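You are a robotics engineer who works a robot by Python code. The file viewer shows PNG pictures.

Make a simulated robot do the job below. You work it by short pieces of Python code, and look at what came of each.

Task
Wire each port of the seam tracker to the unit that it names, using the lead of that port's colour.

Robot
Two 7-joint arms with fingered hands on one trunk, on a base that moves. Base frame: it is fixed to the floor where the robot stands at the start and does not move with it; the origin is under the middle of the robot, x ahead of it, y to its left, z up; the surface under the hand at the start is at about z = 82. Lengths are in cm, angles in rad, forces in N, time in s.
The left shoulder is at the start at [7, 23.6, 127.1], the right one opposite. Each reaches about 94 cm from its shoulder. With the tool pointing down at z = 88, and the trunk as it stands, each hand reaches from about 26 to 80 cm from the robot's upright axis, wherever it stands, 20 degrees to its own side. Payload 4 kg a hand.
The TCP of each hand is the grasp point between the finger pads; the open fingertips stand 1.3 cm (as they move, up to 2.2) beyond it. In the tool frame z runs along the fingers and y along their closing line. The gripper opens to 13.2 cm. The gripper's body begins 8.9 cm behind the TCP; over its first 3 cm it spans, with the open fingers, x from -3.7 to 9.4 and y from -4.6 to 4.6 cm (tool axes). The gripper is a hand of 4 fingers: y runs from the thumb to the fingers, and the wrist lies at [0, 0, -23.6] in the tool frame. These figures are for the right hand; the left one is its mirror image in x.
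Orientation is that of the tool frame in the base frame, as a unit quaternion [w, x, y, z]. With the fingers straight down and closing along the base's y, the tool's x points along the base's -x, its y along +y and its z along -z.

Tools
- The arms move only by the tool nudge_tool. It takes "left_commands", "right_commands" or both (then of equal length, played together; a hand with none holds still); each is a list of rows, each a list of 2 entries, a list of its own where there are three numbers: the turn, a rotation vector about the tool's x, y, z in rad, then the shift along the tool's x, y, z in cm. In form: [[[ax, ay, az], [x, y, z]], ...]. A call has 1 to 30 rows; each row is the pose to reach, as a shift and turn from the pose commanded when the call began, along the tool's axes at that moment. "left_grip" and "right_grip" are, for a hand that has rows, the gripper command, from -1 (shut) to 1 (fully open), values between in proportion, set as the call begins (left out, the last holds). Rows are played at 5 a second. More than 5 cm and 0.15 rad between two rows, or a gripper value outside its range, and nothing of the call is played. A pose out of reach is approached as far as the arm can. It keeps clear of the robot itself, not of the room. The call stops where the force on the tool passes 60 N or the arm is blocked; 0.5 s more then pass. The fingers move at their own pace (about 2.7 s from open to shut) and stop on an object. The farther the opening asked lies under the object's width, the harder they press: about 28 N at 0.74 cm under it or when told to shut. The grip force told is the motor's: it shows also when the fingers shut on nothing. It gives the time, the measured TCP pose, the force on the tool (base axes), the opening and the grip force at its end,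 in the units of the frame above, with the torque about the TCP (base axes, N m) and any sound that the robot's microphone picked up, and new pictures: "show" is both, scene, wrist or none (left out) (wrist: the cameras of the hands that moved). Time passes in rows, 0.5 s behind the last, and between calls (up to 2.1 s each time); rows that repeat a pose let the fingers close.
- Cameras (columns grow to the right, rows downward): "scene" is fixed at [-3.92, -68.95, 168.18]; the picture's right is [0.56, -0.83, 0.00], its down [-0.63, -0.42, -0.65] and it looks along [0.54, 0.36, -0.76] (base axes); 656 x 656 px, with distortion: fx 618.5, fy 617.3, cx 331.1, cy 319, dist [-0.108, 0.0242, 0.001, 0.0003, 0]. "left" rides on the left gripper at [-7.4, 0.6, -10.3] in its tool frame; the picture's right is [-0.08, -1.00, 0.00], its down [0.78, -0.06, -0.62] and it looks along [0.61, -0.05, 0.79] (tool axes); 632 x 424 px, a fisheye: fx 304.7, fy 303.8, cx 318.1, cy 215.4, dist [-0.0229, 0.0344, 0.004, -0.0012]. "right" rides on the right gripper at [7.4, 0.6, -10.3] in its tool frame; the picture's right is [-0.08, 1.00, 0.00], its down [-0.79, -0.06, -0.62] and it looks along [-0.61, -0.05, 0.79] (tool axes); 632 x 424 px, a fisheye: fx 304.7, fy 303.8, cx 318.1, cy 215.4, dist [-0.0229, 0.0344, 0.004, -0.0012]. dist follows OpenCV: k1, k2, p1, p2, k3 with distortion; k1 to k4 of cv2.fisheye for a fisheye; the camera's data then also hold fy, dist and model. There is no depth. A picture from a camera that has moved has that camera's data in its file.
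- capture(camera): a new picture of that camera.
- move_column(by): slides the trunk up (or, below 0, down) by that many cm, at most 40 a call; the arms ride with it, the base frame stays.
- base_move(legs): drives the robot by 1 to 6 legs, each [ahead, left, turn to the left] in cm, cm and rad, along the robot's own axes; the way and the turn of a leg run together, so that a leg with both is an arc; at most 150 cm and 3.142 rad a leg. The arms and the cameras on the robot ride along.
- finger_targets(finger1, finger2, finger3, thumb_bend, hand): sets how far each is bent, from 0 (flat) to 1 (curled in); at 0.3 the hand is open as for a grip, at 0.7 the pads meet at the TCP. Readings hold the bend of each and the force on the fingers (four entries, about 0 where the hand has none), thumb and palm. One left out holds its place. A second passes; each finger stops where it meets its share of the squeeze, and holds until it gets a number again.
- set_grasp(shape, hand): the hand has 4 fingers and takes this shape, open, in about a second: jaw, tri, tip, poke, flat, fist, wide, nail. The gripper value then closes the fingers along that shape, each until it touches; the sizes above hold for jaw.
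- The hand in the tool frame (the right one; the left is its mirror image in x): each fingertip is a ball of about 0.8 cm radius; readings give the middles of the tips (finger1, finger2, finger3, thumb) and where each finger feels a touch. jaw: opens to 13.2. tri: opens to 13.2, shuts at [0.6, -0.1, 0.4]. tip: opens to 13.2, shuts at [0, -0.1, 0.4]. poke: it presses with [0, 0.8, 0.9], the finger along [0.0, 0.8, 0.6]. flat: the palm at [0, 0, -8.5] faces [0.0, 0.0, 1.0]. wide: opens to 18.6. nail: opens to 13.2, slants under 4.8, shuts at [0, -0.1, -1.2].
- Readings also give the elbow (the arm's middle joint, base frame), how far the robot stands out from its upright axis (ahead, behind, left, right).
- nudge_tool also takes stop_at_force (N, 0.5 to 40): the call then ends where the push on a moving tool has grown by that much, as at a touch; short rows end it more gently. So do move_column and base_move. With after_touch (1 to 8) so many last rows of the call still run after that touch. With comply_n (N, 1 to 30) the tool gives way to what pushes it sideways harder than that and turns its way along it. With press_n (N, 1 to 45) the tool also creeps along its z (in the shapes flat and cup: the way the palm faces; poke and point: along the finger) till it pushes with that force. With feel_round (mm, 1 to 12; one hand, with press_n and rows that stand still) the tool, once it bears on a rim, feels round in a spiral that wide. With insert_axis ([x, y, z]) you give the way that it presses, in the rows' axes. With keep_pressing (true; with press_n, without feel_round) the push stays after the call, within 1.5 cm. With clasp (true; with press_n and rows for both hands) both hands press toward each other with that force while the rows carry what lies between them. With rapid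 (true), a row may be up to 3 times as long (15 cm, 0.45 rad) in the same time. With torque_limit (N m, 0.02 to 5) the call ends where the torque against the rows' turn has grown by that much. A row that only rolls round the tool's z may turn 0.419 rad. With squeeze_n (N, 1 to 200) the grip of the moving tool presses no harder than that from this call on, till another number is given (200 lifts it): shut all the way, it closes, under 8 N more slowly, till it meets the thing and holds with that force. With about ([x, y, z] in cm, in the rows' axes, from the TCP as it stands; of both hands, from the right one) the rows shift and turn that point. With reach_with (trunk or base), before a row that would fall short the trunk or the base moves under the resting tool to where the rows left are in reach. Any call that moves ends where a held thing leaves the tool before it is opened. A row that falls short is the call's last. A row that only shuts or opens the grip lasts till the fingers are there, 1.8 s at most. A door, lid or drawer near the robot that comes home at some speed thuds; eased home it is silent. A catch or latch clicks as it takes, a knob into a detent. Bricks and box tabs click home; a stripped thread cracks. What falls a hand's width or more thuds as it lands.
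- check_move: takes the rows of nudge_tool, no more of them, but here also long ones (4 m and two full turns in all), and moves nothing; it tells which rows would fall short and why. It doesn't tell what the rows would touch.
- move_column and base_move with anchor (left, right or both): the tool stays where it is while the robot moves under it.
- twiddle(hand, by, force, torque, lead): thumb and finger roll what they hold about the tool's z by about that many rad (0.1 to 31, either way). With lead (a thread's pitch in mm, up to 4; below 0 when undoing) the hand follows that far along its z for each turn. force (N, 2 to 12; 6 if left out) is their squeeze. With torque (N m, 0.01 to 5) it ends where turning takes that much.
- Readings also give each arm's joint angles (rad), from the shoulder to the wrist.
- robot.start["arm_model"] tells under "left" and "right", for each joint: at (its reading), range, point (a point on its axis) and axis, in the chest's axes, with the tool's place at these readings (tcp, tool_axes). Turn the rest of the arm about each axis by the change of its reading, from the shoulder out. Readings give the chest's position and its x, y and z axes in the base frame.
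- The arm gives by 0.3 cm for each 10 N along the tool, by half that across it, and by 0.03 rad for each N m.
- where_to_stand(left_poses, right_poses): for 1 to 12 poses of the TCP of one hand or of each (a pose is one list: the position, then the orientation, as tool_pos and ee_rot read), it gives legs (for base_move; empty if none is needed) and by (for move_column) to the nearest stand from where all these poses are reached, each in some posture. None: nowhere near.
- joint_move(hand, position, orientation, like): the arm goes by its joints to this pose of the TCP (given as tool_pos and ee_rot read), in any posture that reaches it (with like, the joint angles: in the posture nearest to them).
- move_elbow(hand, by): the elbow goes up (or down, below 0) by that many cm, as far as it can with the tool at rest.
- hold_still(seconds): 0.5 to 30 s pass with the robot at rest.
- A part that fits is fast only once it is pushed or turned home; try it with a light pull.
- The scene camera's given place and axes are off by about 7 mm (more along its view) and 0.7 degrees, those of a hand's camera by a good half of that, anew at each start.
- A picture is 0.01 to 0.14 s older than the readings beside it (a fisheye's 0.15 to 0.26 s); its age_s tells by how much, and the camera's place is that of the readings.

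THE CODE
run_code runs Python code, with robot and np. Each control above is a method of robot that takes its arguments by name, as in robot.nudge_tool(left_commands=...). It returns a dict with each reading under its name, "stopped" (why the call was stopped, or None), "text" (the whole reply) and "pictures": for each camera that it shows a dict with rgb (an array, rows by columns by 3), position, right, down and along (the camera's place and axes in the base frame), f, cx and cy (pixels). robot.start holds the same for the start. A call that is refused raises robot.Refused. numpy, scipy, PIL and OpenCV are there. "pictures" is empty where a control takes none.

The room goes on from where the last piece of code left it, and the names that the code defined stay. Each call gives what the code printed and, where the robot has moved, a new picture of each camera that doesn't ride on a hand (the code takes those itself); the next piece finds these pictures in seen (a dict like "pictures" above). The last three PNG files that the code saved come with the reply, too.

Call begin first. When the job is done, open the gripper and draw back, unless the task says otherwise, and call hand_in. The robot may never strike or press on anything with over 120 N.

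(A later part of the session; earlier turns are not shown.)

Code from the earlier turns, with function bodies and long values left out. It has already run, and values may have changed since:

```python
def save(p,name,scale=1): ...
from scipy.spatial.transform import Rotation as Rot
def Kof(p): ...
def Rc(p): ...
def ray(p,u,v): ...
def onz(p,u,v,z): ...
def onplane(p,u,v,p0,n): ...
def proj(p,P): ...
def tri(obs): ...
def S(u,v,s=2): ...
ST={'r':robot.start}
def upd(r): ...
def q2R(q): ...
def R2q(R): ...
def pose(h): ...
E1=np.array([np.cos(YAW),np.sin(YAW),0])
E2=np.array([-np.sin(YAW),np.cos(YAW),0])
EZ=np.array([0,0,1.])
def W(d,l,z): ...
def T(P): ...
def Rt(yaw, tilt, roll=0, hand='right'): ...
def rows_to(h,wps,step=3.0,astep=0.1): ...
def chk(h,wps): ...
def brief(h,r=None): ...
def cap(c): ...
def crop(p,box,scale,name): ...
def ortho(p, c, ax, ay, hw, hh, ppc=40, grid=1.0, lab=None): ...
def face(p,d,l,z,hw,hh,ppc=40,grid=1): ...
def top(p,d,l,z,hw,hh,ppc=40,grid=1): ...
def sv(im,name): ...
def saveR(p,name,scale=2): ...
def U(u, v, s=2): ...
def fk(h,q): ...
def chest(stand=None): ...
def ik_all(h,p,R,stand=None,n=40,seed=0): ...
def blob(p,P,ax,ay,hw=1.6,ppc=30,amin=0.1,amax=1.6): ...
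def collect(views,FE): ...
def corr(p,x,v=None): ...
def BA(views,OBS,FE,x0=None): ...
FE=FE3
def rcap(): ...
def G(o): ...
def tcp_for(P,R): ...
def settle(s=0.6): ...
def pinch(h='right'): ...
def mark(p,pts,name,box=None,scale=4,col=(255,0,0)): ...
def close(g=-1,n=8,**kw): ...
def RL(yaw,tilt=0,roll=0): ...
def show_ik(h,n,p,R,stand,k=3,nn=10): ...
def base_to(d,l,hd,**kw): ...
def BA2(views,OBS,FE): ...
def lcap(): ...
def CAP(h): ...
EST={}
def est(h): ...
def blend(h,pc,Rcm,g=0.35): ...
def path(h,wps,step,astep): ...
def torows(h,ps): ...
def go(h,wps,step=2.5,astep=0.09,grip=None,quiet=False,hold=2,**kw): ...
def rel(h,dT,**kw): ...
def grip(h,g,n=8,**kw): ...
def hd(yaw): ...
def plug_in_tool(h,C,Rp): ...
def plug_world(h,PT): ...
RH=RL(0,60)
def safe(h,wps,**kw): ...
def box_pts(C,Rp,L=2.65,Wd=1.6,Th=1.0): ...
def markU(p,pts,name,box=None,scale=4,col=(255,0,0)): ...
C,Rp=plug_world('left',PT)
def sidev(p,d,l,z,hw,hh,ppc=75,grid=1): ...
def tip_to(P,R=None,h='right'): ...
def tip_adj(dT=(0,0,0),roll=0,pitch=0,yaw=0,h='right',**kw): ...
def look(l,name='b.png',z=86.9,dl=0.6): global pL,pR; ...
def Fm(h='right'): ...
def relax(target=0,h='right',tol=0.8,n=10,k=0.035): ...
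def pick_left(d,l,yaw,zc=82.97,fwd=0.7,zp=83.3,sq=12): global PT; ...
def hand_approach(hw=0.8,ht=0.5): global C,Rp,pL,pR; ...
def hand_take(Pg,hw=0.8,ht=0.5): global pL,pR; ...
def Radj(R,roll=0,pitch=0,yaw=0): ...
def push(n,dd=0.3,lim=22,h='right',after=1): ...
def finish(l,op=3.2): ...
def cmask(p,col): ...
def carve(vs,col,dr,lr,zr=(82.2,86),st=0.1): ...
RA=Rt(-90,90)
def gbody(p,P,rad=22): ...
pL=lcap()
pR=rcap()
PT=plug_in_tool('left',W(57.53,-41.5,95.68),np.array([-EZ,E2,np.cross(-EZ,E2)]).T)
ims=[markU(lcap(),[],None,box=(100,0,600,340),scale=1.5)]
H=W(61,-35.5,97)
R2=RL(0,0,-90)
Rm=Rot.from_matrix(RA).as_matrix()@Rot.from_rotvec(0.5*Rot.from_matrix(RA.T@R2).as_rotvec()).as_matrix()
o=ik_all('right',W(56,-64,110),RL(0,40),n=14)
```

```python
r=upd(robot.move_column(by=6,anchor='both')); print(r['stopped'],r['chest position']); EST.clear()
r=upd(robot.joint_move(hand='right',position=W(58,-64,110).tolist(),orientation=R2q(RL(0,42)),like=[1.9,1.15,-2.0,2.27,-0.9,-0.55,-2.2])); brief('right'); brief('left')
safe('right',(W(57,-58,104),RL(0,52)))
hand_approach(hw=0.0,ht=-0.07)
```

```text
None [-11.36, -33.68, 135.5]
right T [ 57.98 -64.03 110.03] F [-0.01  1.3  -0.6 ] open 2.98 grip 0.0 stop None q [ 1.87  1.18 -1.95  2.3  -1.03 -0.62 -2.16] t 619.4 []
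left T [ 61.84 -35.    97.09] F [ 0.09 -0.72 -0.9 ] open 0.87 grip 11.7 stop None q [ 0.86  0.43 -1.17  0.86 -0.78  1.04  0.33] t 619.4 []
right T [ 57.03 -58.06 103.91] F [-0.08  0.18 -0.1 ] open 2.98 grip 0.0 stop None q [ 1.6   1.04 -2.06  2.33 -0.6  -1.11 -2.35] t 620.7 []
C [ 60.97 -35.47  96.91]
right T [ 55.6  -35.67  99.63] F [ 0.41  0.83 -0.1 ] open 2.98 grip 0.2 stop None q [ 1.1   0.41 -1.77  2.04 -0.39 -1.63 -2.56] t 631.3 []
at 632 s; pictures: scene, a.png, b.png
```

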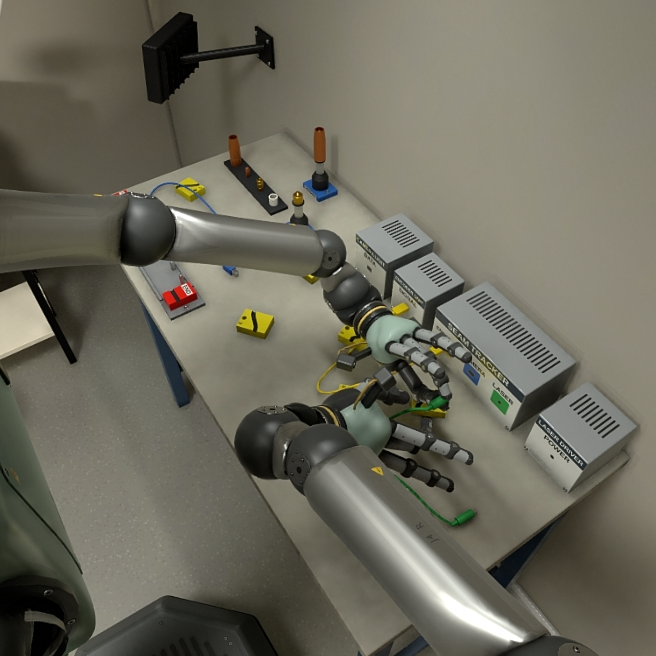

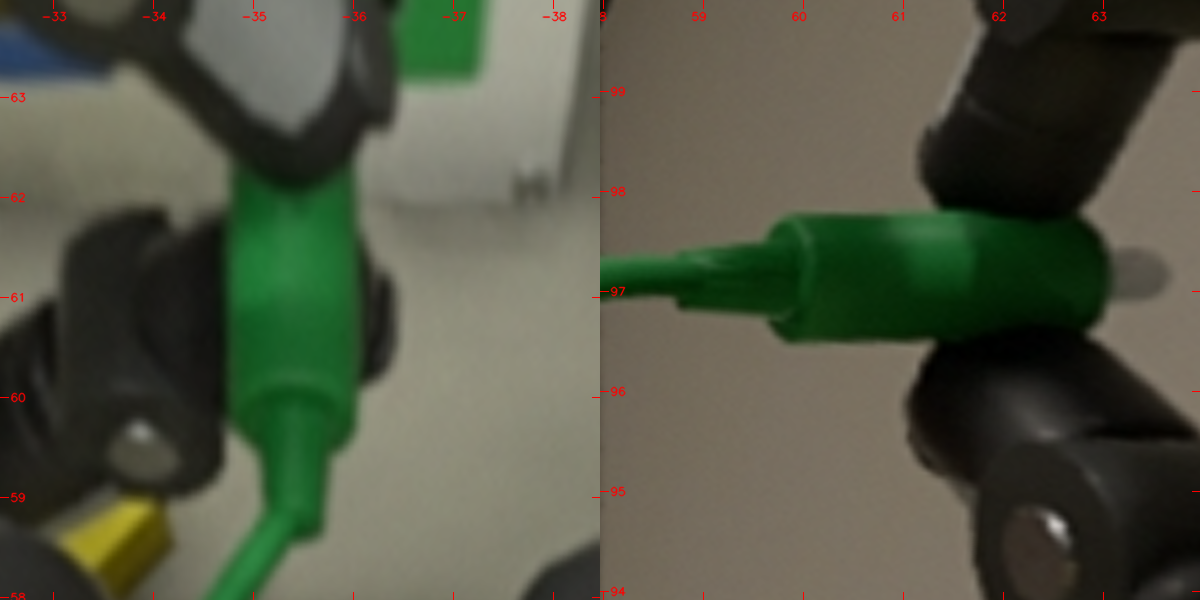

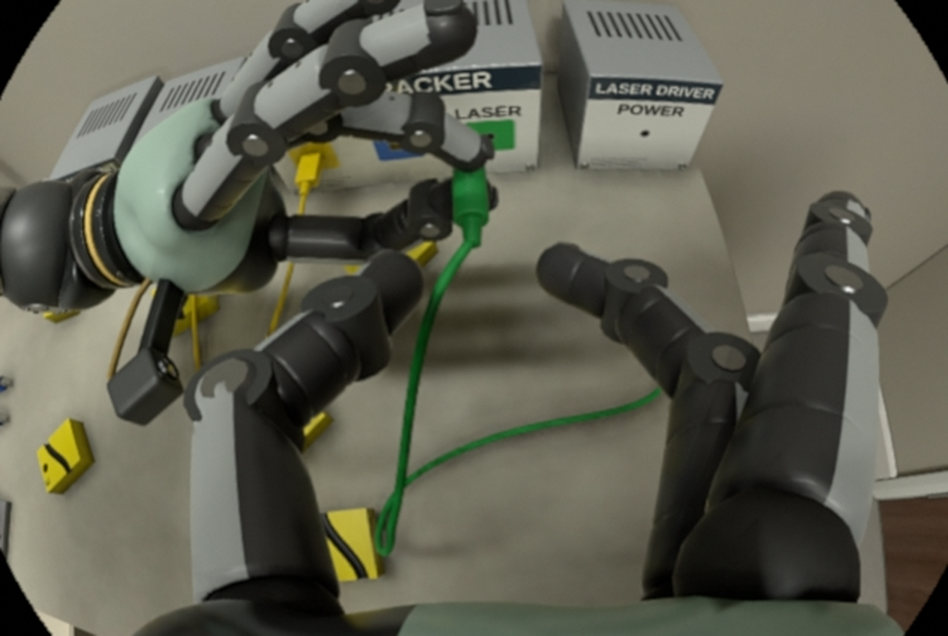

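```python
def hand_take(Pg,hw=0.8,ht=0.5,orng=(1.1,1.8),sq=20):
    global pR,pL
    Pg=Pg+E2*0.15
    go('right',(tcp_for(Pg-RH[:,2]*2,RH),RH),step=0.8,stop_at_force=3,quiet=True)
    r=go('right',(tcp_for(Pg,RH),RH),step=0.4,stop_at_force=2.5); settle()
    print(T(pinch()),ST['r']['right_finger forces'],ST['r']['left_finger forces'])
    a=markU(rcap(),[pinch()],None,box=(230,110,410,270),scale=4)
    if r['stopped'] or max(ST['r']['right_finger forces'])>0.6: sv(a,'a.png'); raise RuntimeError('touch')
    r=grip('right',-1,n=10,squeeze_n=sq); print(r['left_finger forces'],T(r['left_force']))
    b=markU(rcap(),[pinch()],None,box=(230,110,410,270),scale=4); sv(np.hstack([a,b]),'a.png')
    if not (orng[0]<r['right_opening']<orng[1] and r['right_finger forces'][1]>12): raise RuntimeError('no grip')
    t=r['right_touch']
    if abs(t[1][0])>0.25 or abs(t[3][0])>0.25: raise RuntimeError('off centre')
    grip('left',G(3.8),n=8)
    rel('left',(1.5,4.5,0),step=0.8,stop_at_force=4)
    r=upd(robot.finger_targets(finger1=0,finger3=0,hand='right')); settle(1.0); print(ST['r']['right_finger forces'],ST['r'].get('right_touch'))
    pR=rcap(); pL=lcap(); c=T(C)
    sv(np.hstack([top(pR,c[0],c[1],c[2]+ht+0.07,3,3,100),sidev(pL,c[0],c[1]+hw,c[2],3,3,100)]),'b.png')
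hand_take(W(60.45,-35.42,97.08),hw=0,ht=0.1,orng=(0.6,1.3))
```

```text
right T [ 60.13 -35.47  97.44] F [-0.08  0.18  0.3 ] open 2.98 grip 0.1 stop None q [ 1.19  0.37 -1.88  1.89 -0.29 -1.5  -2.56] t 635.3 []
[ 60.5  -35.33  97.19] [0.0, 0.0, 0.0, 0.0, 0.0, 0.0] [0.0, 11.5, 0.1, 0.0, 11.6, 0.1]
right T [ 60.16 -35.43  97.41] F [ 1.36 -0.4  -0.3 ] open 0.85 grip 20.2 stop None q [ 1.19  0.37 -1.88  1.89 -0.29 -1.49 -2.56] t 639.1 []
[[2.25, 7.68, 0.31], [-0.02, 1.1, 0.55], [-2.34, 7.94, 0.47], [-0.03, -1.29, 0.33]] [0.1, 17.7, 0.1, 0.0, 18.2, 0.0] [None, [0.0, 0.61, 0.38], None, [0.0, -0.75, 0.42]]
[0.0, 11.8, 0.0, 0.0, 11.2, 0.0] [-1.71 -1.6   1.2 ]
left T [ 61.77 -35.    97.03] F [ 0.5  -0.66 -0.2 ] open 3.87 grip 0.1 stop None q [ 0.86  0.43 -1.17  0.86 -0.78  1.04  0.33] t 642.1 []
[[-2.33, 10.26, -1.15], [0.01, 2.71, 0.54], [2.29, 10.18, -1.21], [0.03, -2.83, 0.32]] [0.0, 0.0, 0.0, 0.0, 0.0, 0.0] None
left T [ 63.37 -30.29  97.01] F [ 0.2  -0.46  0.3 ] open 3.87 grip 0.0 stop None q [ 0.94  0.43 -1.3   0.72 -0.77  1.21  0.32] t 644.6 []
[0.1, 18.2, 0.0, 0.1, 18.2, 0.0] [None, [-0.05, 0.61, 0.39], None, [0.05, -0.75, 0.33]]
at 647 s; pictures: scene, a.png, b.png
```

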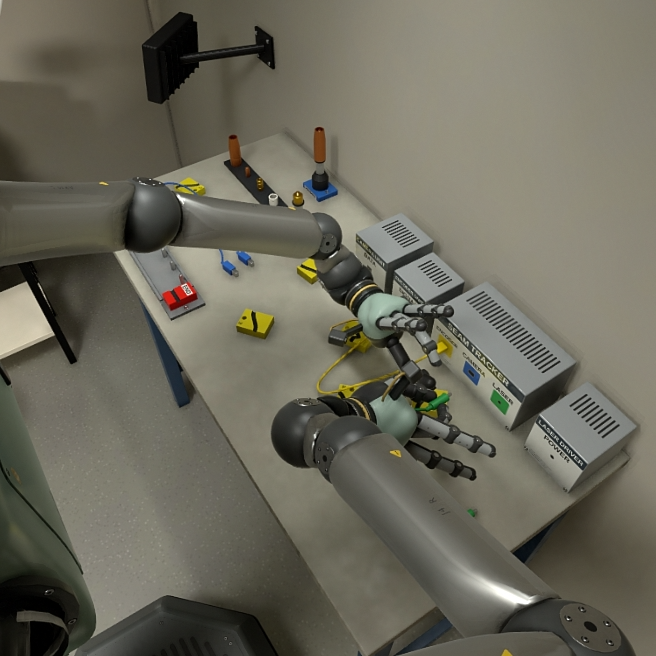

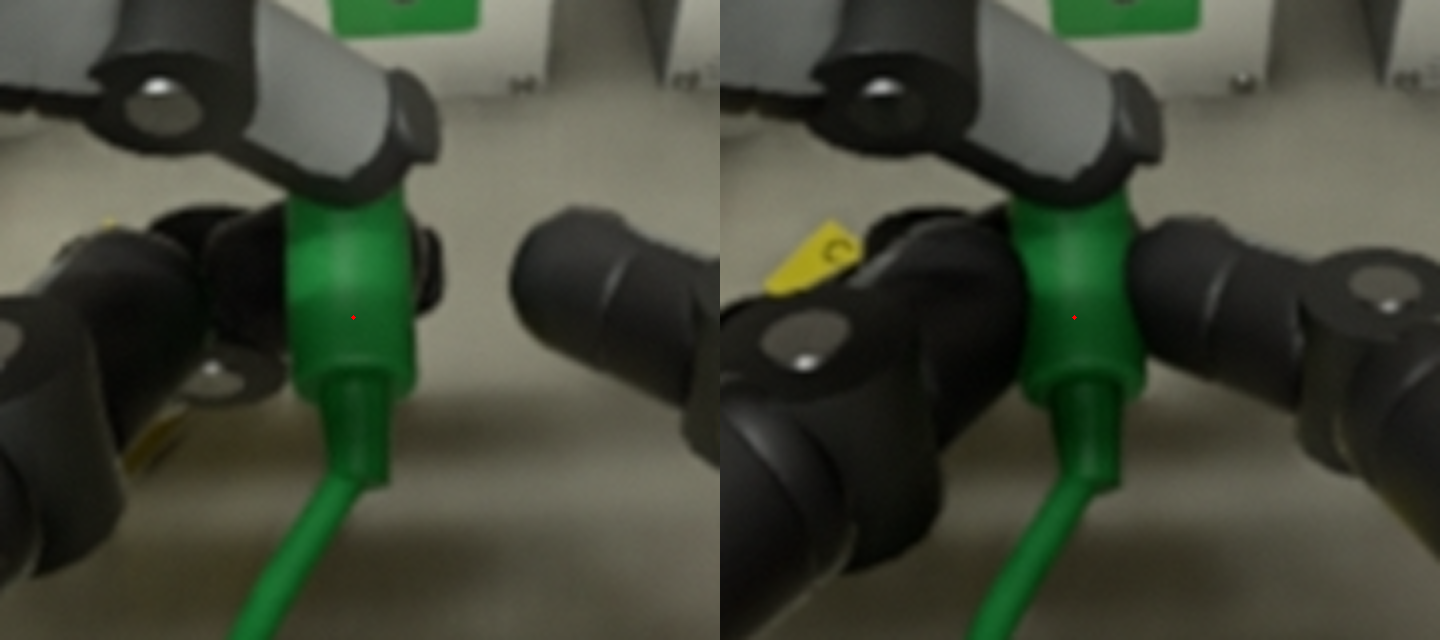

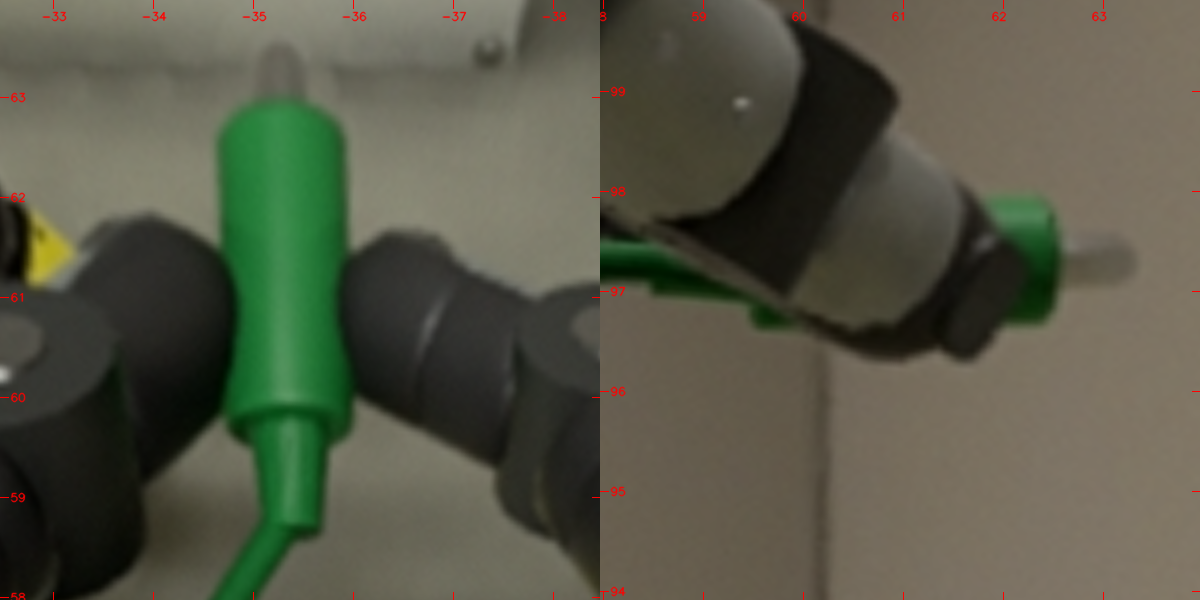

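```python
TIP=plug_in_tool('right',W(63.42,-35.27,97.28),np.array([E1,E2,EZ]).T); print(TIP[0])
def viewer(l):
    c=T(est('left')[0])
    safe('left',[(W(62,c[1]+9,101),RL(0,0,-80)),(W(62,max(l+22,c[1]+10),102),RL(-40,10,-35)),(W(65,max(l+20,c[1]+8),97.5),RL(-85,22))],step=2,astep=0.09,grip=G(9))
def present(port,RI,l):
    safe('right',[tip_to(port-E1*6+EZ*4,RI),tip_to(port-E1*1.2,RI)],step=1.0,stop_at_force=4)
    safe('left',[(W(66,l+16.5,96),RL(-85,28))],step=2,stop_at_force=5); settle()
    tip_adj((0.7,0,-0.08),step=0.2,stop_at_force=3); settle()
viewer(-36.25)
present(FE['g'],Radj(RH,yaw=-1.7,pitch=-1),-36.25)
look(-36.25,'b.png',z=86.68,dl=0); save(pR,'a.png',2)
```

```text
[ 1.6  -0.14  2.92]
left T [ 64.86 -16.36  97.48] F [-0.25 -0.43 -0.5 ] open 8.71 grip 0.1 stop None q [ 1.68  0.64 -2.07  1.36 -0.85  0.42 -0.65] t 652.5 []
right T [ 70.17 -36.24  86.87] F [ 0.21  0.52 -0.1 ] open 10.49 grip 18.8 stop None q [ 1.2   0.18 -2.09  1.34 -0.17 -1.13 -2.46] t 659.0 []
left T [ 65.92 -19.73  95.99] F [ 0.45 -0.03 -0.3 ] open 8.71 grip 0.0 stop None q [ 1.59  0.61 -2.02  1.31 -0.76  0.45 -0.65] t 661.2 []
right T [ 70.62 -36.13  86.73] F [-0.24 -0.21 -0.2 ] open 10.49 grip 18.7 stop None q [ 1.2   0.17 -2.09  1.32 -0.17 -1.11 -2.46] t 663.2 []
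at 664 s; pictures: scene, b.png, a.png
```

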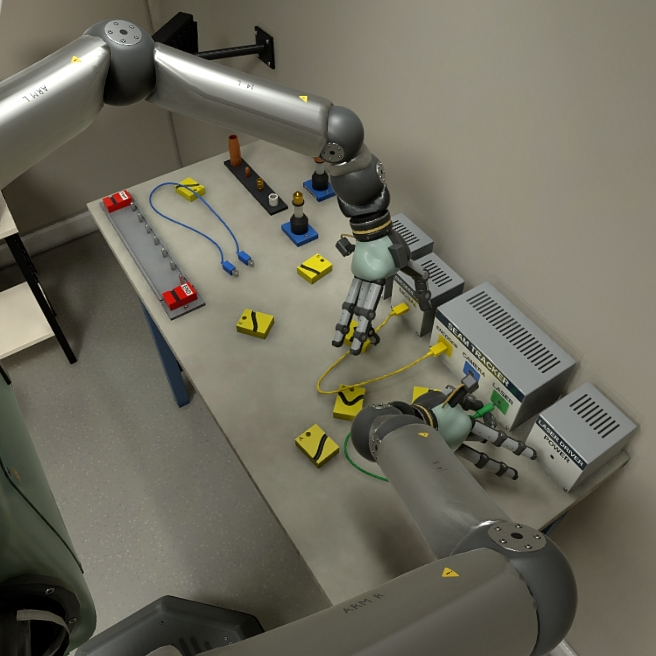

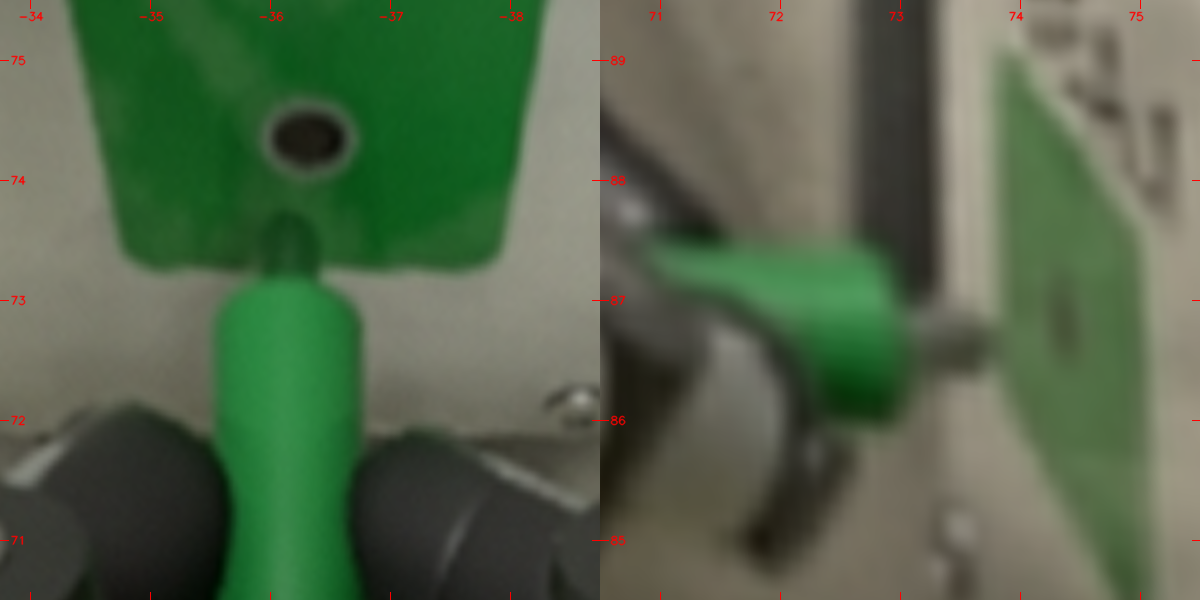

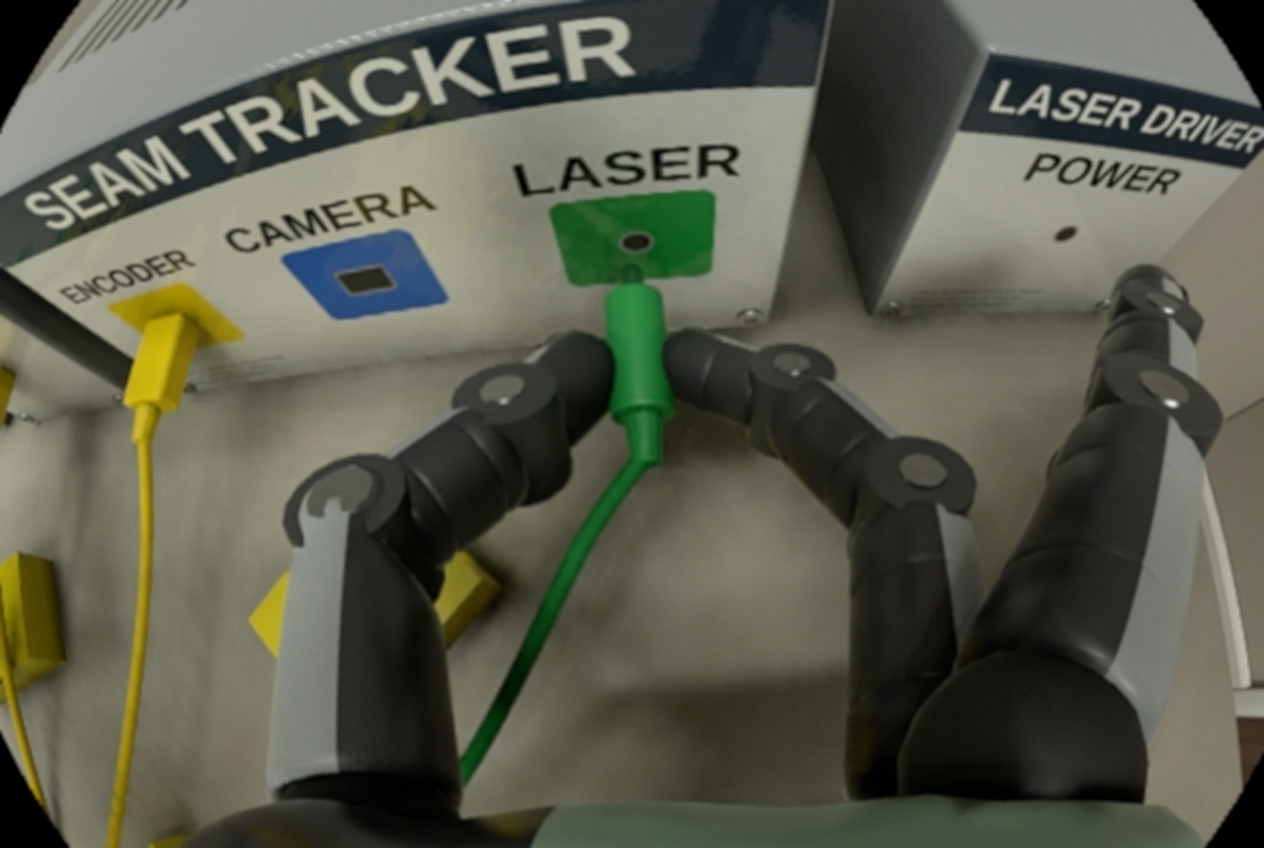

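```python
tip_adj((0.3,-0.16,0.1),step=0.15); settle(); look(-36.25,'a.png',z=86.68,dl=0)
tip_adj((0.9,0,0),step=0.1,stop_at_force=4); settle(); print(T(plug_world('right',TIP)[0]),Fm()); look(-36.25,'b.png',z=86.68,dl=0)
```

```text
right T [ 71.02 -36.33  86.81] F [ 0.1 -0.5  0.4] open 10.49 grip 17.7 stop None q [ 1.2   0.17 -2.09  1.31 -0.17 -1.1  -2.46] t 664.9 []
right T [ 71.75 -36.3   86.71] F [ 0.   0.  -0.1] open 10.48 grip 18.6 stop stopped in row 10 (right hand): the force on the tool changed by as much as was asked; the commanded pose now lies on the row's line, as far along as the tool got q [ 1.2   0.16 -2.09  1.29 -0.17 -1.08 -2.46] t 667.9 []
[ 75.07 -36.27  86.59] [-0.84  0.55  0.17]
at 669 s; pictures: scene, a.png, b.png
```

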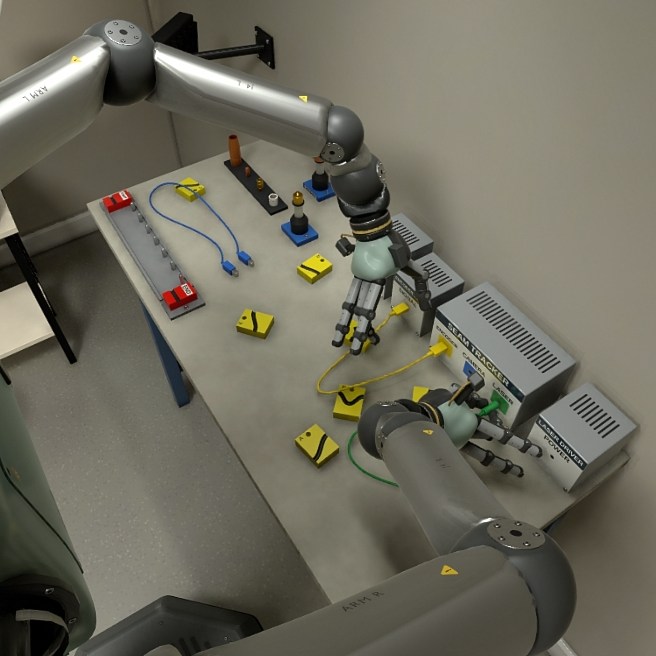

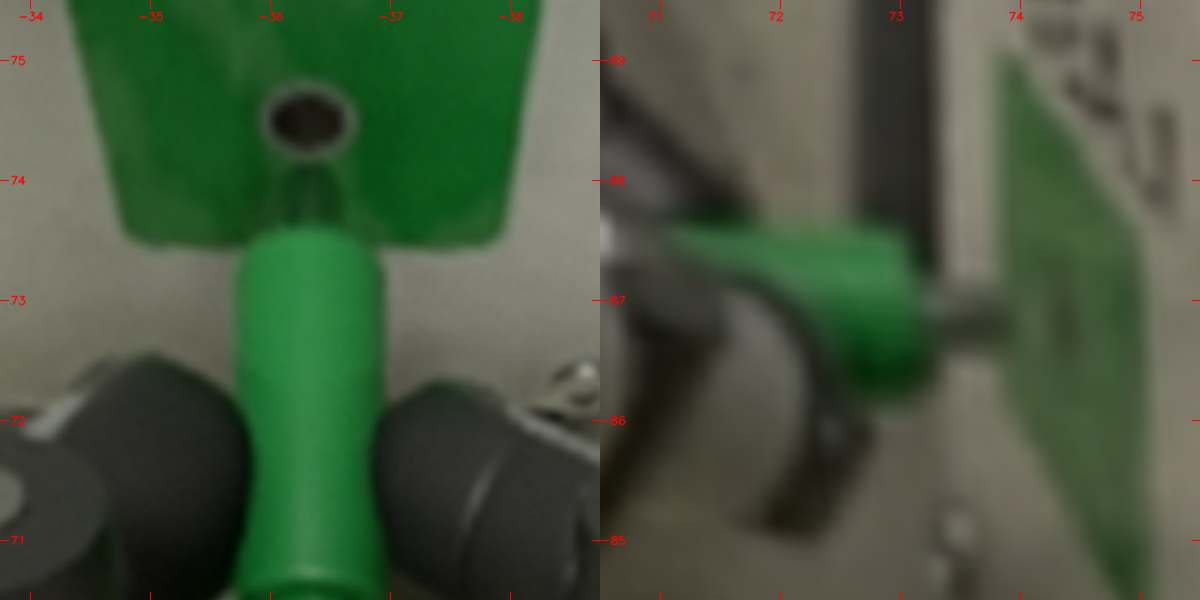

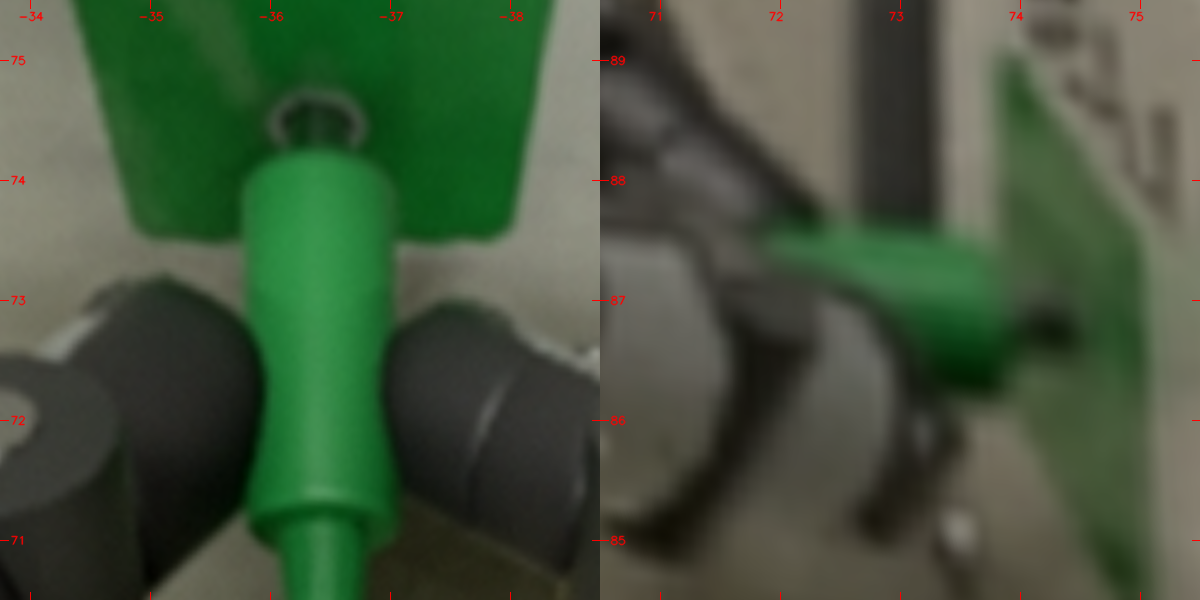

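```python
s=push(7,lim=16)
look(-36.25,'b.png',z=86.68,dl=0)
```

```text
tcp [ 71.76 -36.28  86.62] F [-4.9  -0.1   0.33] [0.0, 19.6, 0.1, 0.0, 19.6, 0.1] None None
tcp [ 71.88 -36.23  86.67] F [-8.25 -0.19  0.16] [0.1, 20.5, 0.0, 0.0, 20.3, 0.1] None None
tcp [ 72.05 -36.27  86.6 ] F [-11.55  -0.93   0.55] [0.1, 21.3, 0.1, 0.1, 20.4, 0.1] None None
tcp [ 72.44 -36.16  86.63] F [-9.78 -1.52  0.66] [0.0, 21.2, 0.0, 0.0, 20.2, 0.0] snap None
tcp [ 72.44 -36.13  86.58] F [-15.08  -2.47   0.84] [0.0, 22.5, 0.0, 0.0, 20.1, 0.1] None None
at 676 s; pictures: scene, b.png
```

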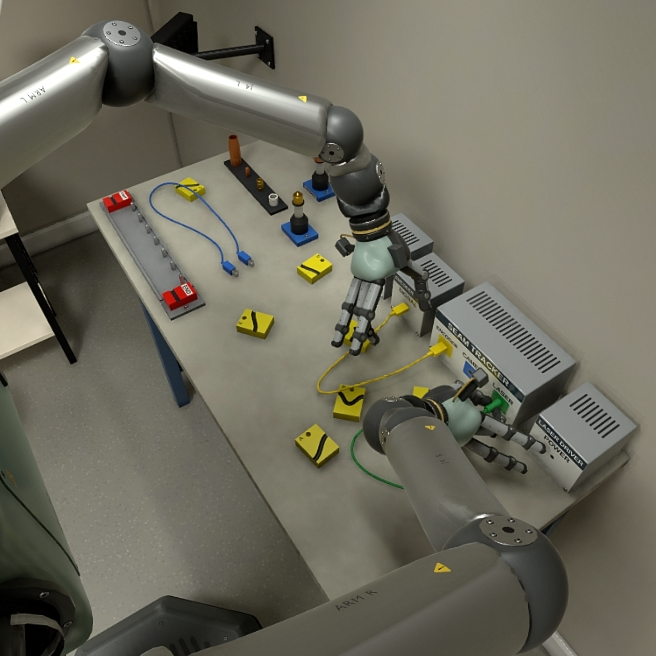

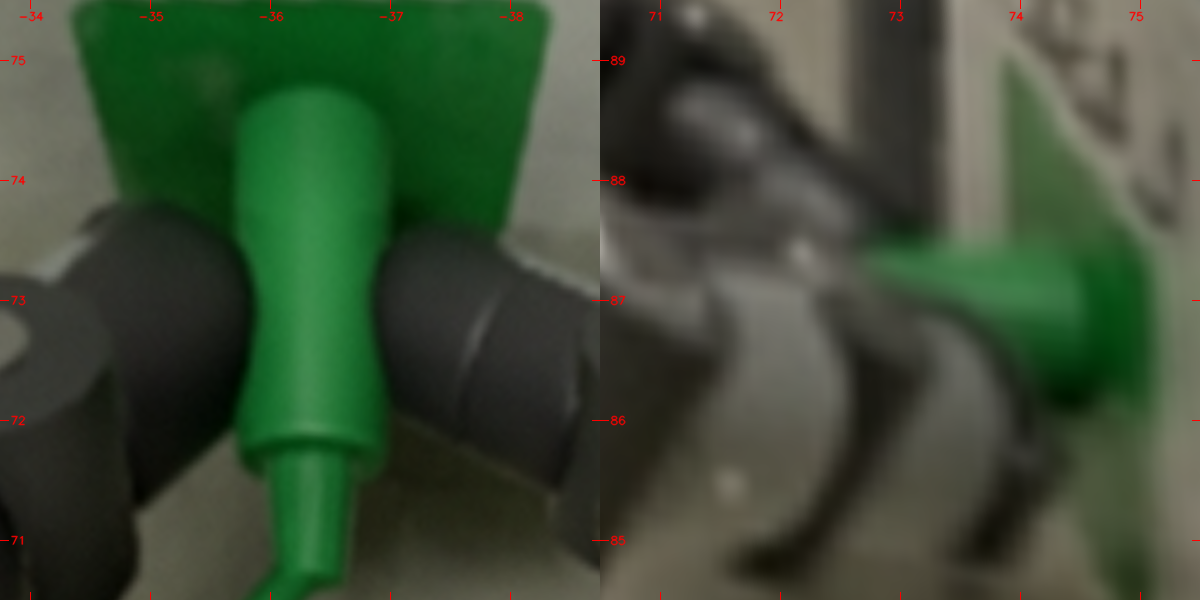

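```python
def finish(l,op=3.2,z=86.9,dl=0.6):
    relax(2.5,k=0.05); relax(0,k=0.04)
    grip('right',G(op),n=8)
    rel('right',(-3,0,2.8),step=0.7,stop_at_force=4); settle()
    look(l,'b.png',z=z,dl=dl)
finish(-36.25,op=2.8,z=86.68,dl=0)
safe('right',[(W(65,-40,96),RH),(W(58,-50,100),RL(0,55))],step=2.5); settle(0.8); g1=rcap(); save(g1,'a.png',2)
safe('right',[(W(58,-60,104),RL(0,50)),(W(58,-74,107),RL(0,45))],step=2.5)
sv(top(g1,58,-42,82.6,14,16,32,2),'c.png')
```

```text
F [-9.46 -0.04  0.14] tcp [ 72.4  -36.15  86.6 ] None
  F [-3.55  1.   -0.1 ] tcp [ 72.42 -36.25  86.73] None
  F [-0.36 -0.52 -0.03] tcp [ 72.43 -36.21  86.71] None
  F [3.2  0.81 0.15] tcp [ 72.39 -36.23  86.76] None
  F [2.5  0.57 0.01] tcp [ 72.4  -36.24  86.74] None
  F [0.62 1.63 0.27] tcp [ 72.41 -36.26  86.76] None
  F [-1.87  1.05  0.07] tcp [ 72.43 -36.24  86.74] None
  F [1.05 1.1  0.41] tcp [ 72.4  -36.25  86.72] None
  F [ 0.72 -0.06 -0.04] tcp [ 72.41 -36.23  86.75] None
right T [ 72.31 -36.19  86.96] F [-1.12  0.07 -0.1 ] open 2.84 grip 0.1 stop None q [ 1.21  0.15 -2.08  1.26 -0.18 -1.06 -2.45] t 690.5 []
[[2.31, 10.3, -1.21], [0.0, 2.18, 0.47], [-2.32, 10.26, -1.17], [0.04, -2.39, 0.45]] [0.0, 0.1, 0.1, 0.0, 0.1, 0.1] None
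right T [ 69.4  -36.5   89.55] F [ 0.34  0.47 -1.5 ] open 2.84 grip 0.1 stop None q [ 1.24  0.22 -2.05  1.45 -0.24 -1.18 -2.44] t 693.4 []
right T [ 57.98 -50.15  99.8 ] F [-0.17  0.15  0.2 ] open 2.84 grip 0.0 stop None q [ 1.35  0.81 -1.93  2.2  -0.46 -1.31 -2.44] t 696.7 []
right T [ 57.8  -74.06 106.76] F [ 0.21  0.52 -0.1 ] open 2.84 grip 0.1 stop None q [ 1.46  1.52 -1.7   2.21 -0.67 -0.57 -2.73] t 700.8 []
at 701 s; pictures: scene, b.png, a.png, c.png
```

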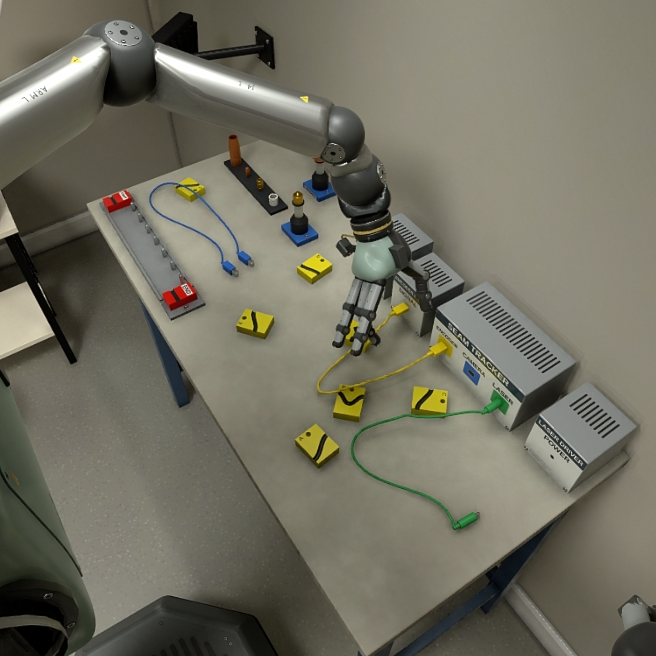

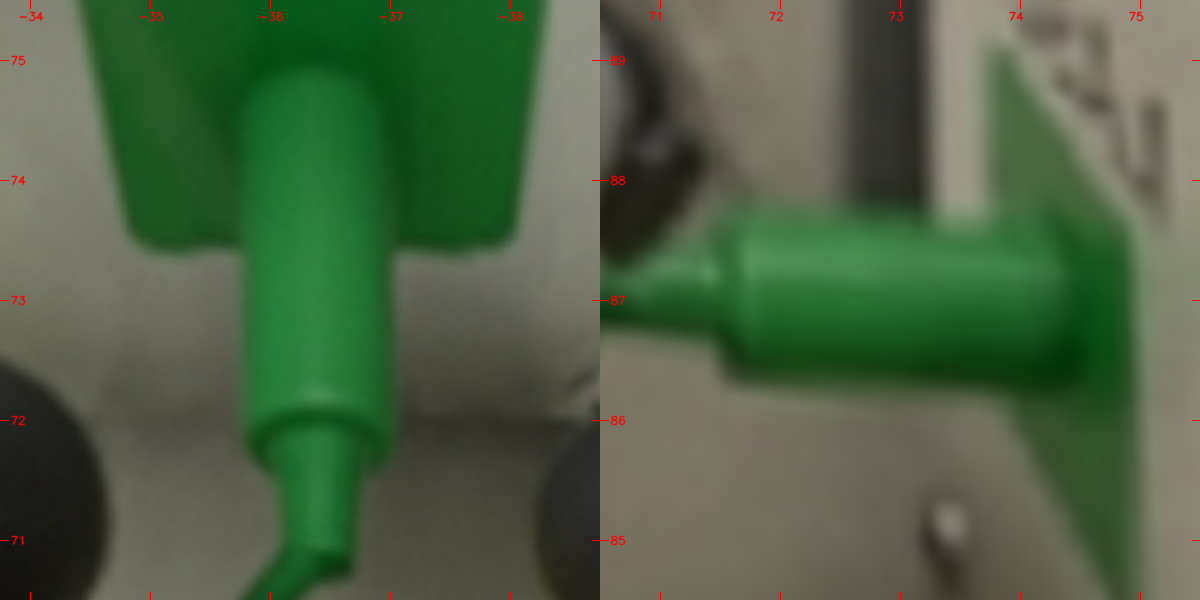

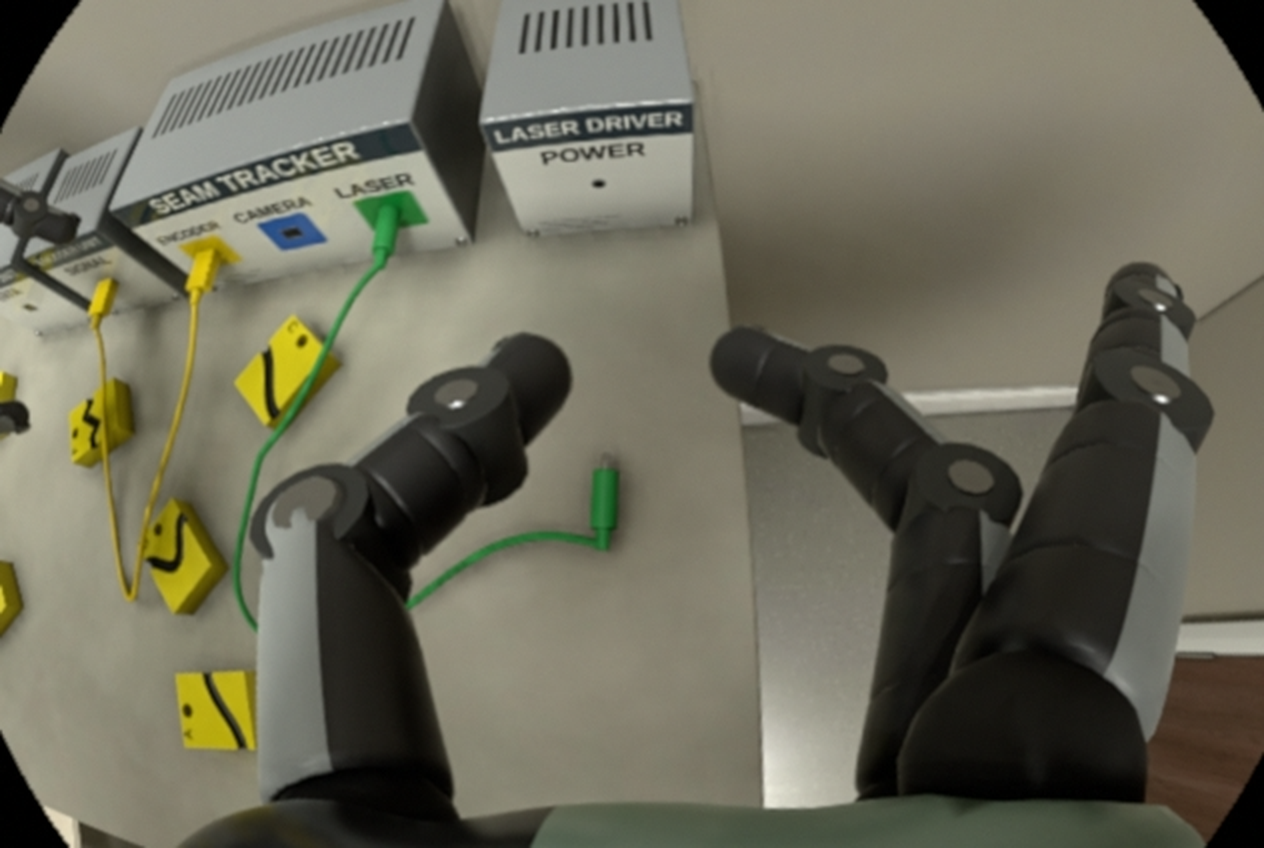

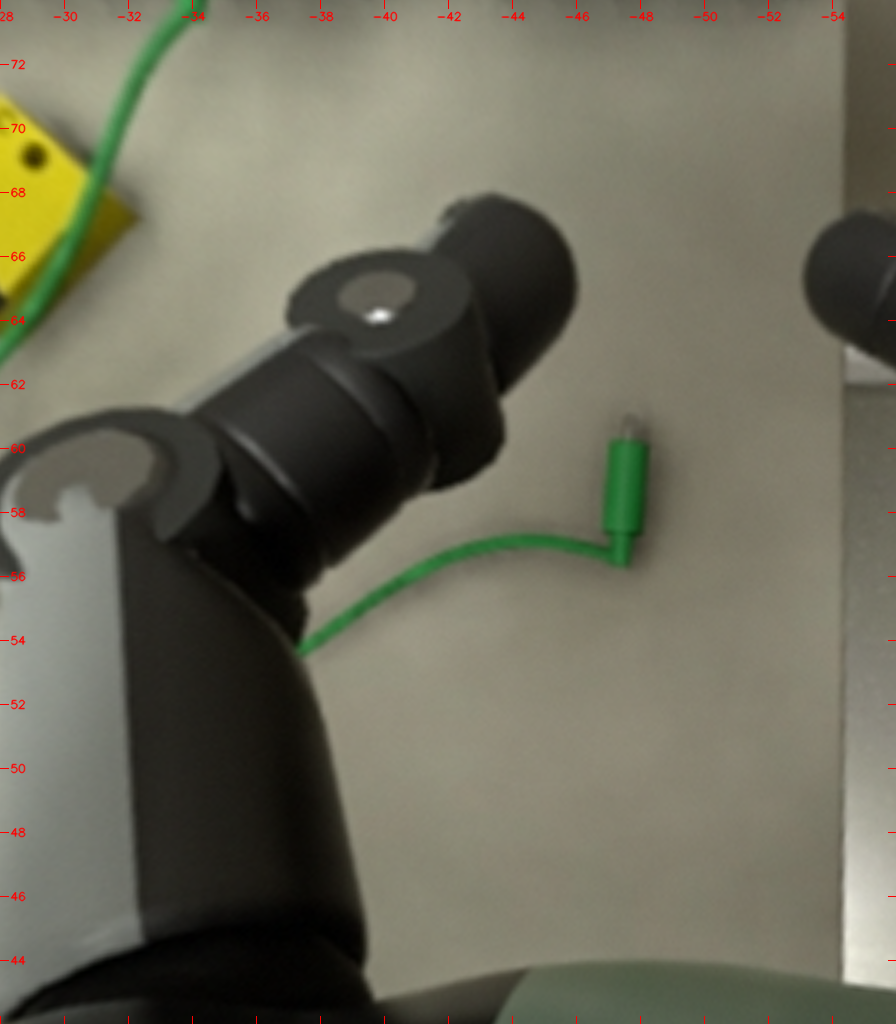

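```python
safe('left',[(W(58,-22,100),RL(-30,5))],grip=G(2.6))
base_to(3,-47,0); EST.clear()
R=RL(-3)
safe('left',[(W(58,-42,95),R),(tcp_for(W(59.5,-47.6,87),R),R)]); settle(1.0)
p=lcap(); sv(np.hstack([top(p,58.8,-47.5,82.6,3,3,100),top(g1,58.8,-47.5,82.6,3,3,100)]),'b.png'); brief('right')
```

```text
left T [ 58.11 -22.34  99.88] F [-0.67 -0.72  0.2 ] open 2.68 grip 0.1 stop None q [ 1.69  0.5  -1.88  1.68 -1.24  0.02  0.64] t 704.0 []
base [  3.05 -47.65] -0.032903364259094556 None 135.47
left T [ 59.32 -47.34  87.23] F [-0.51 -0.33  0.1 ] open 2.68 grip 0.1 stop None q [ 1.45  0.02 -1.98  1.11 -1.14  0.07  1.08] t 708.4 []
right T [ 58.29 -86.09 106.77] F [-0.05 -0.13  0.6 ] open 2.84 grip 0.0 stop None q [ 1.48  1.52 -1.69  2.21 -0.69 -0.57 -2.72] t 709.4 []
at 709 s; pictures: scene, b.png
```

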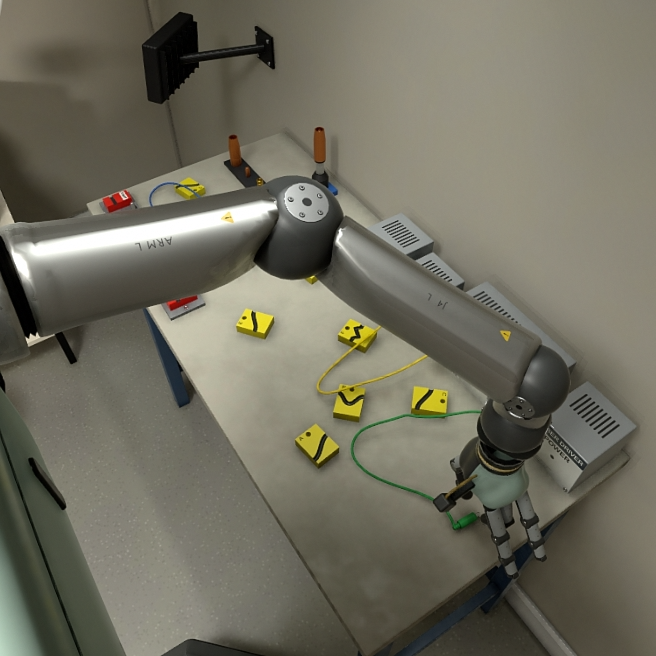

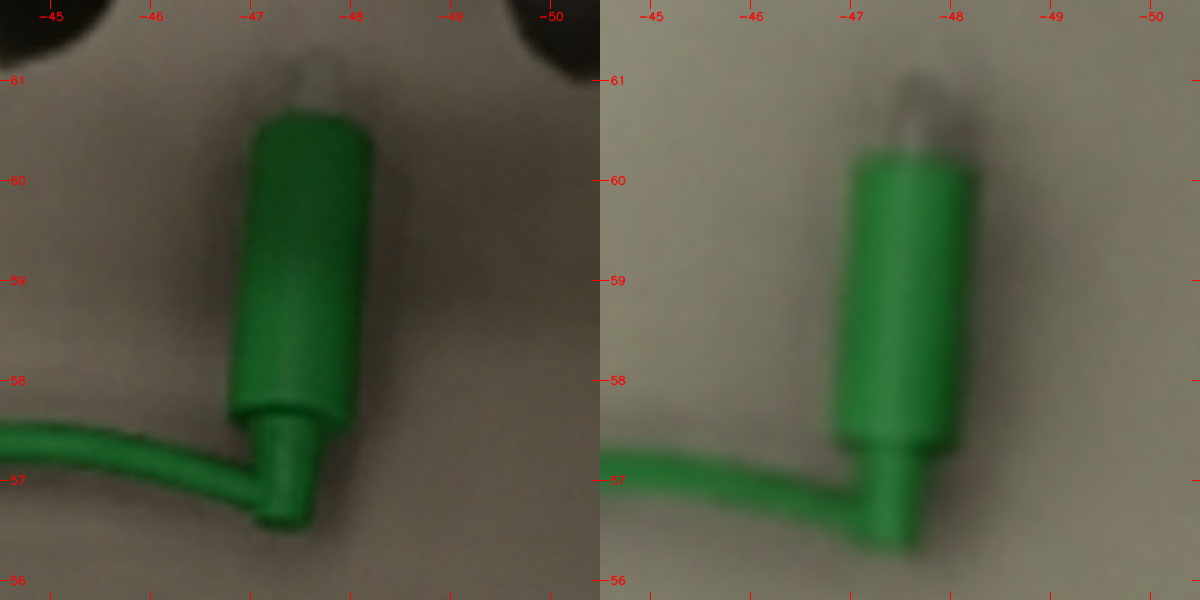

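```python
yaw=-4.5; R=RL(yaw); Cc=W(58.9,-47.53,82.62); P=Cc+hd(yaw)*0.65
go('left',(tcp_for(P+EZ*1.6,R),R),step=1.0)
go('left',(tcp_for(P+EZ*0.1,R),R),step=0.15,stop_at_force=2); settle(); print(T(pinch('left')),Fm('left'),ST['r'].get('left_touch'))
a=mark(lcap(),[pinch('left')],None,scale=2.5)
grip('left',-1,squeeze_n=8)
b=mark(lcap(),[pinch('left')],None,scale=2.5)
aa=hd(yaw); PT=plug_in_tool('left',Cc,np.array([aa,EZ,np.cross(aa,EZ)]).T); print(PT[0])
rel('left',(0,0,2.0),step=0.4); settle(); print(ST['r']['left_finger forces'],ST['r'].get('left_touch'),ST['r']['left_fingertips'])
c=mark(lcap(),[pinch('left')],None,scale=2.5); sv(np.hstack([a,b,c]),'a.png')
```

```text
left T [ 59.61 -47.72  84.5 ] F [ 0.64  0.27 -0.1 ] open 2.68 grip 0.1 stop None q [ 1.41 -0.02 -2.01  1.03 -1.1   0.07  1.02] t 710.4 []
left T [ 59.69 -47.81  83.43] F [ 0.33 -0.51  0.5 ] open 2.64 grip 0.0 stop stopped in row 10 (left hand): the force on the tool changed by as much as was asked; the commanded pose now lies on the row's line, as far along as the tool got q [ 1.38 -0.03 -2.02  0.99 -1.09  0.07  1.  ] t 713.0 []
[ 59.73 -47.78  82.98] [ 0.28 -0.04  0.27] None
left T [ 59.71 -47.84  83.42] F [-0.39  0.16 -0.1 ] open 0.93 grip 7.5 stop None q [ 1.38 -0.03 -2.02  0.99 -1.09  0.07  1.  ] t 716.3 []
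[[-2.32, 8.24, 0.21], [0.0, 1.06, 0.56], [2.31, 8.67, 0.01], [0.01, -1.32, 0.35]] [0.1, 6.1, 0.1, 0.0, 5.9, 0.0] [None, [0.02, 0.6, 0.56], None, [0.05, -0.71, 0.58]]
[-0.82 -0.21  0.81]
left T [ 59.74 -47.88  85.34] F [ 0.75 -0.23  0.1 ] open 0.93 grip 7.6 stop None q [ 1.42 -0.01 -2.    1.04 -1.12  0.07  1.02] t 717.8 []
[0.0, 6.2, 0.0, 0.0, 6.0, 0.0] [None, [0.04, 0.55, 0.56], None, [0.0, -0.67, 0.68]] [[-2.26, 7.92, 0.38], [0.0, 1.06, 0.56], [2.31, 8.67, 0.01], [0.01, -1.32, 0.35]]
at 718 s; pictures: scene, a.png
```

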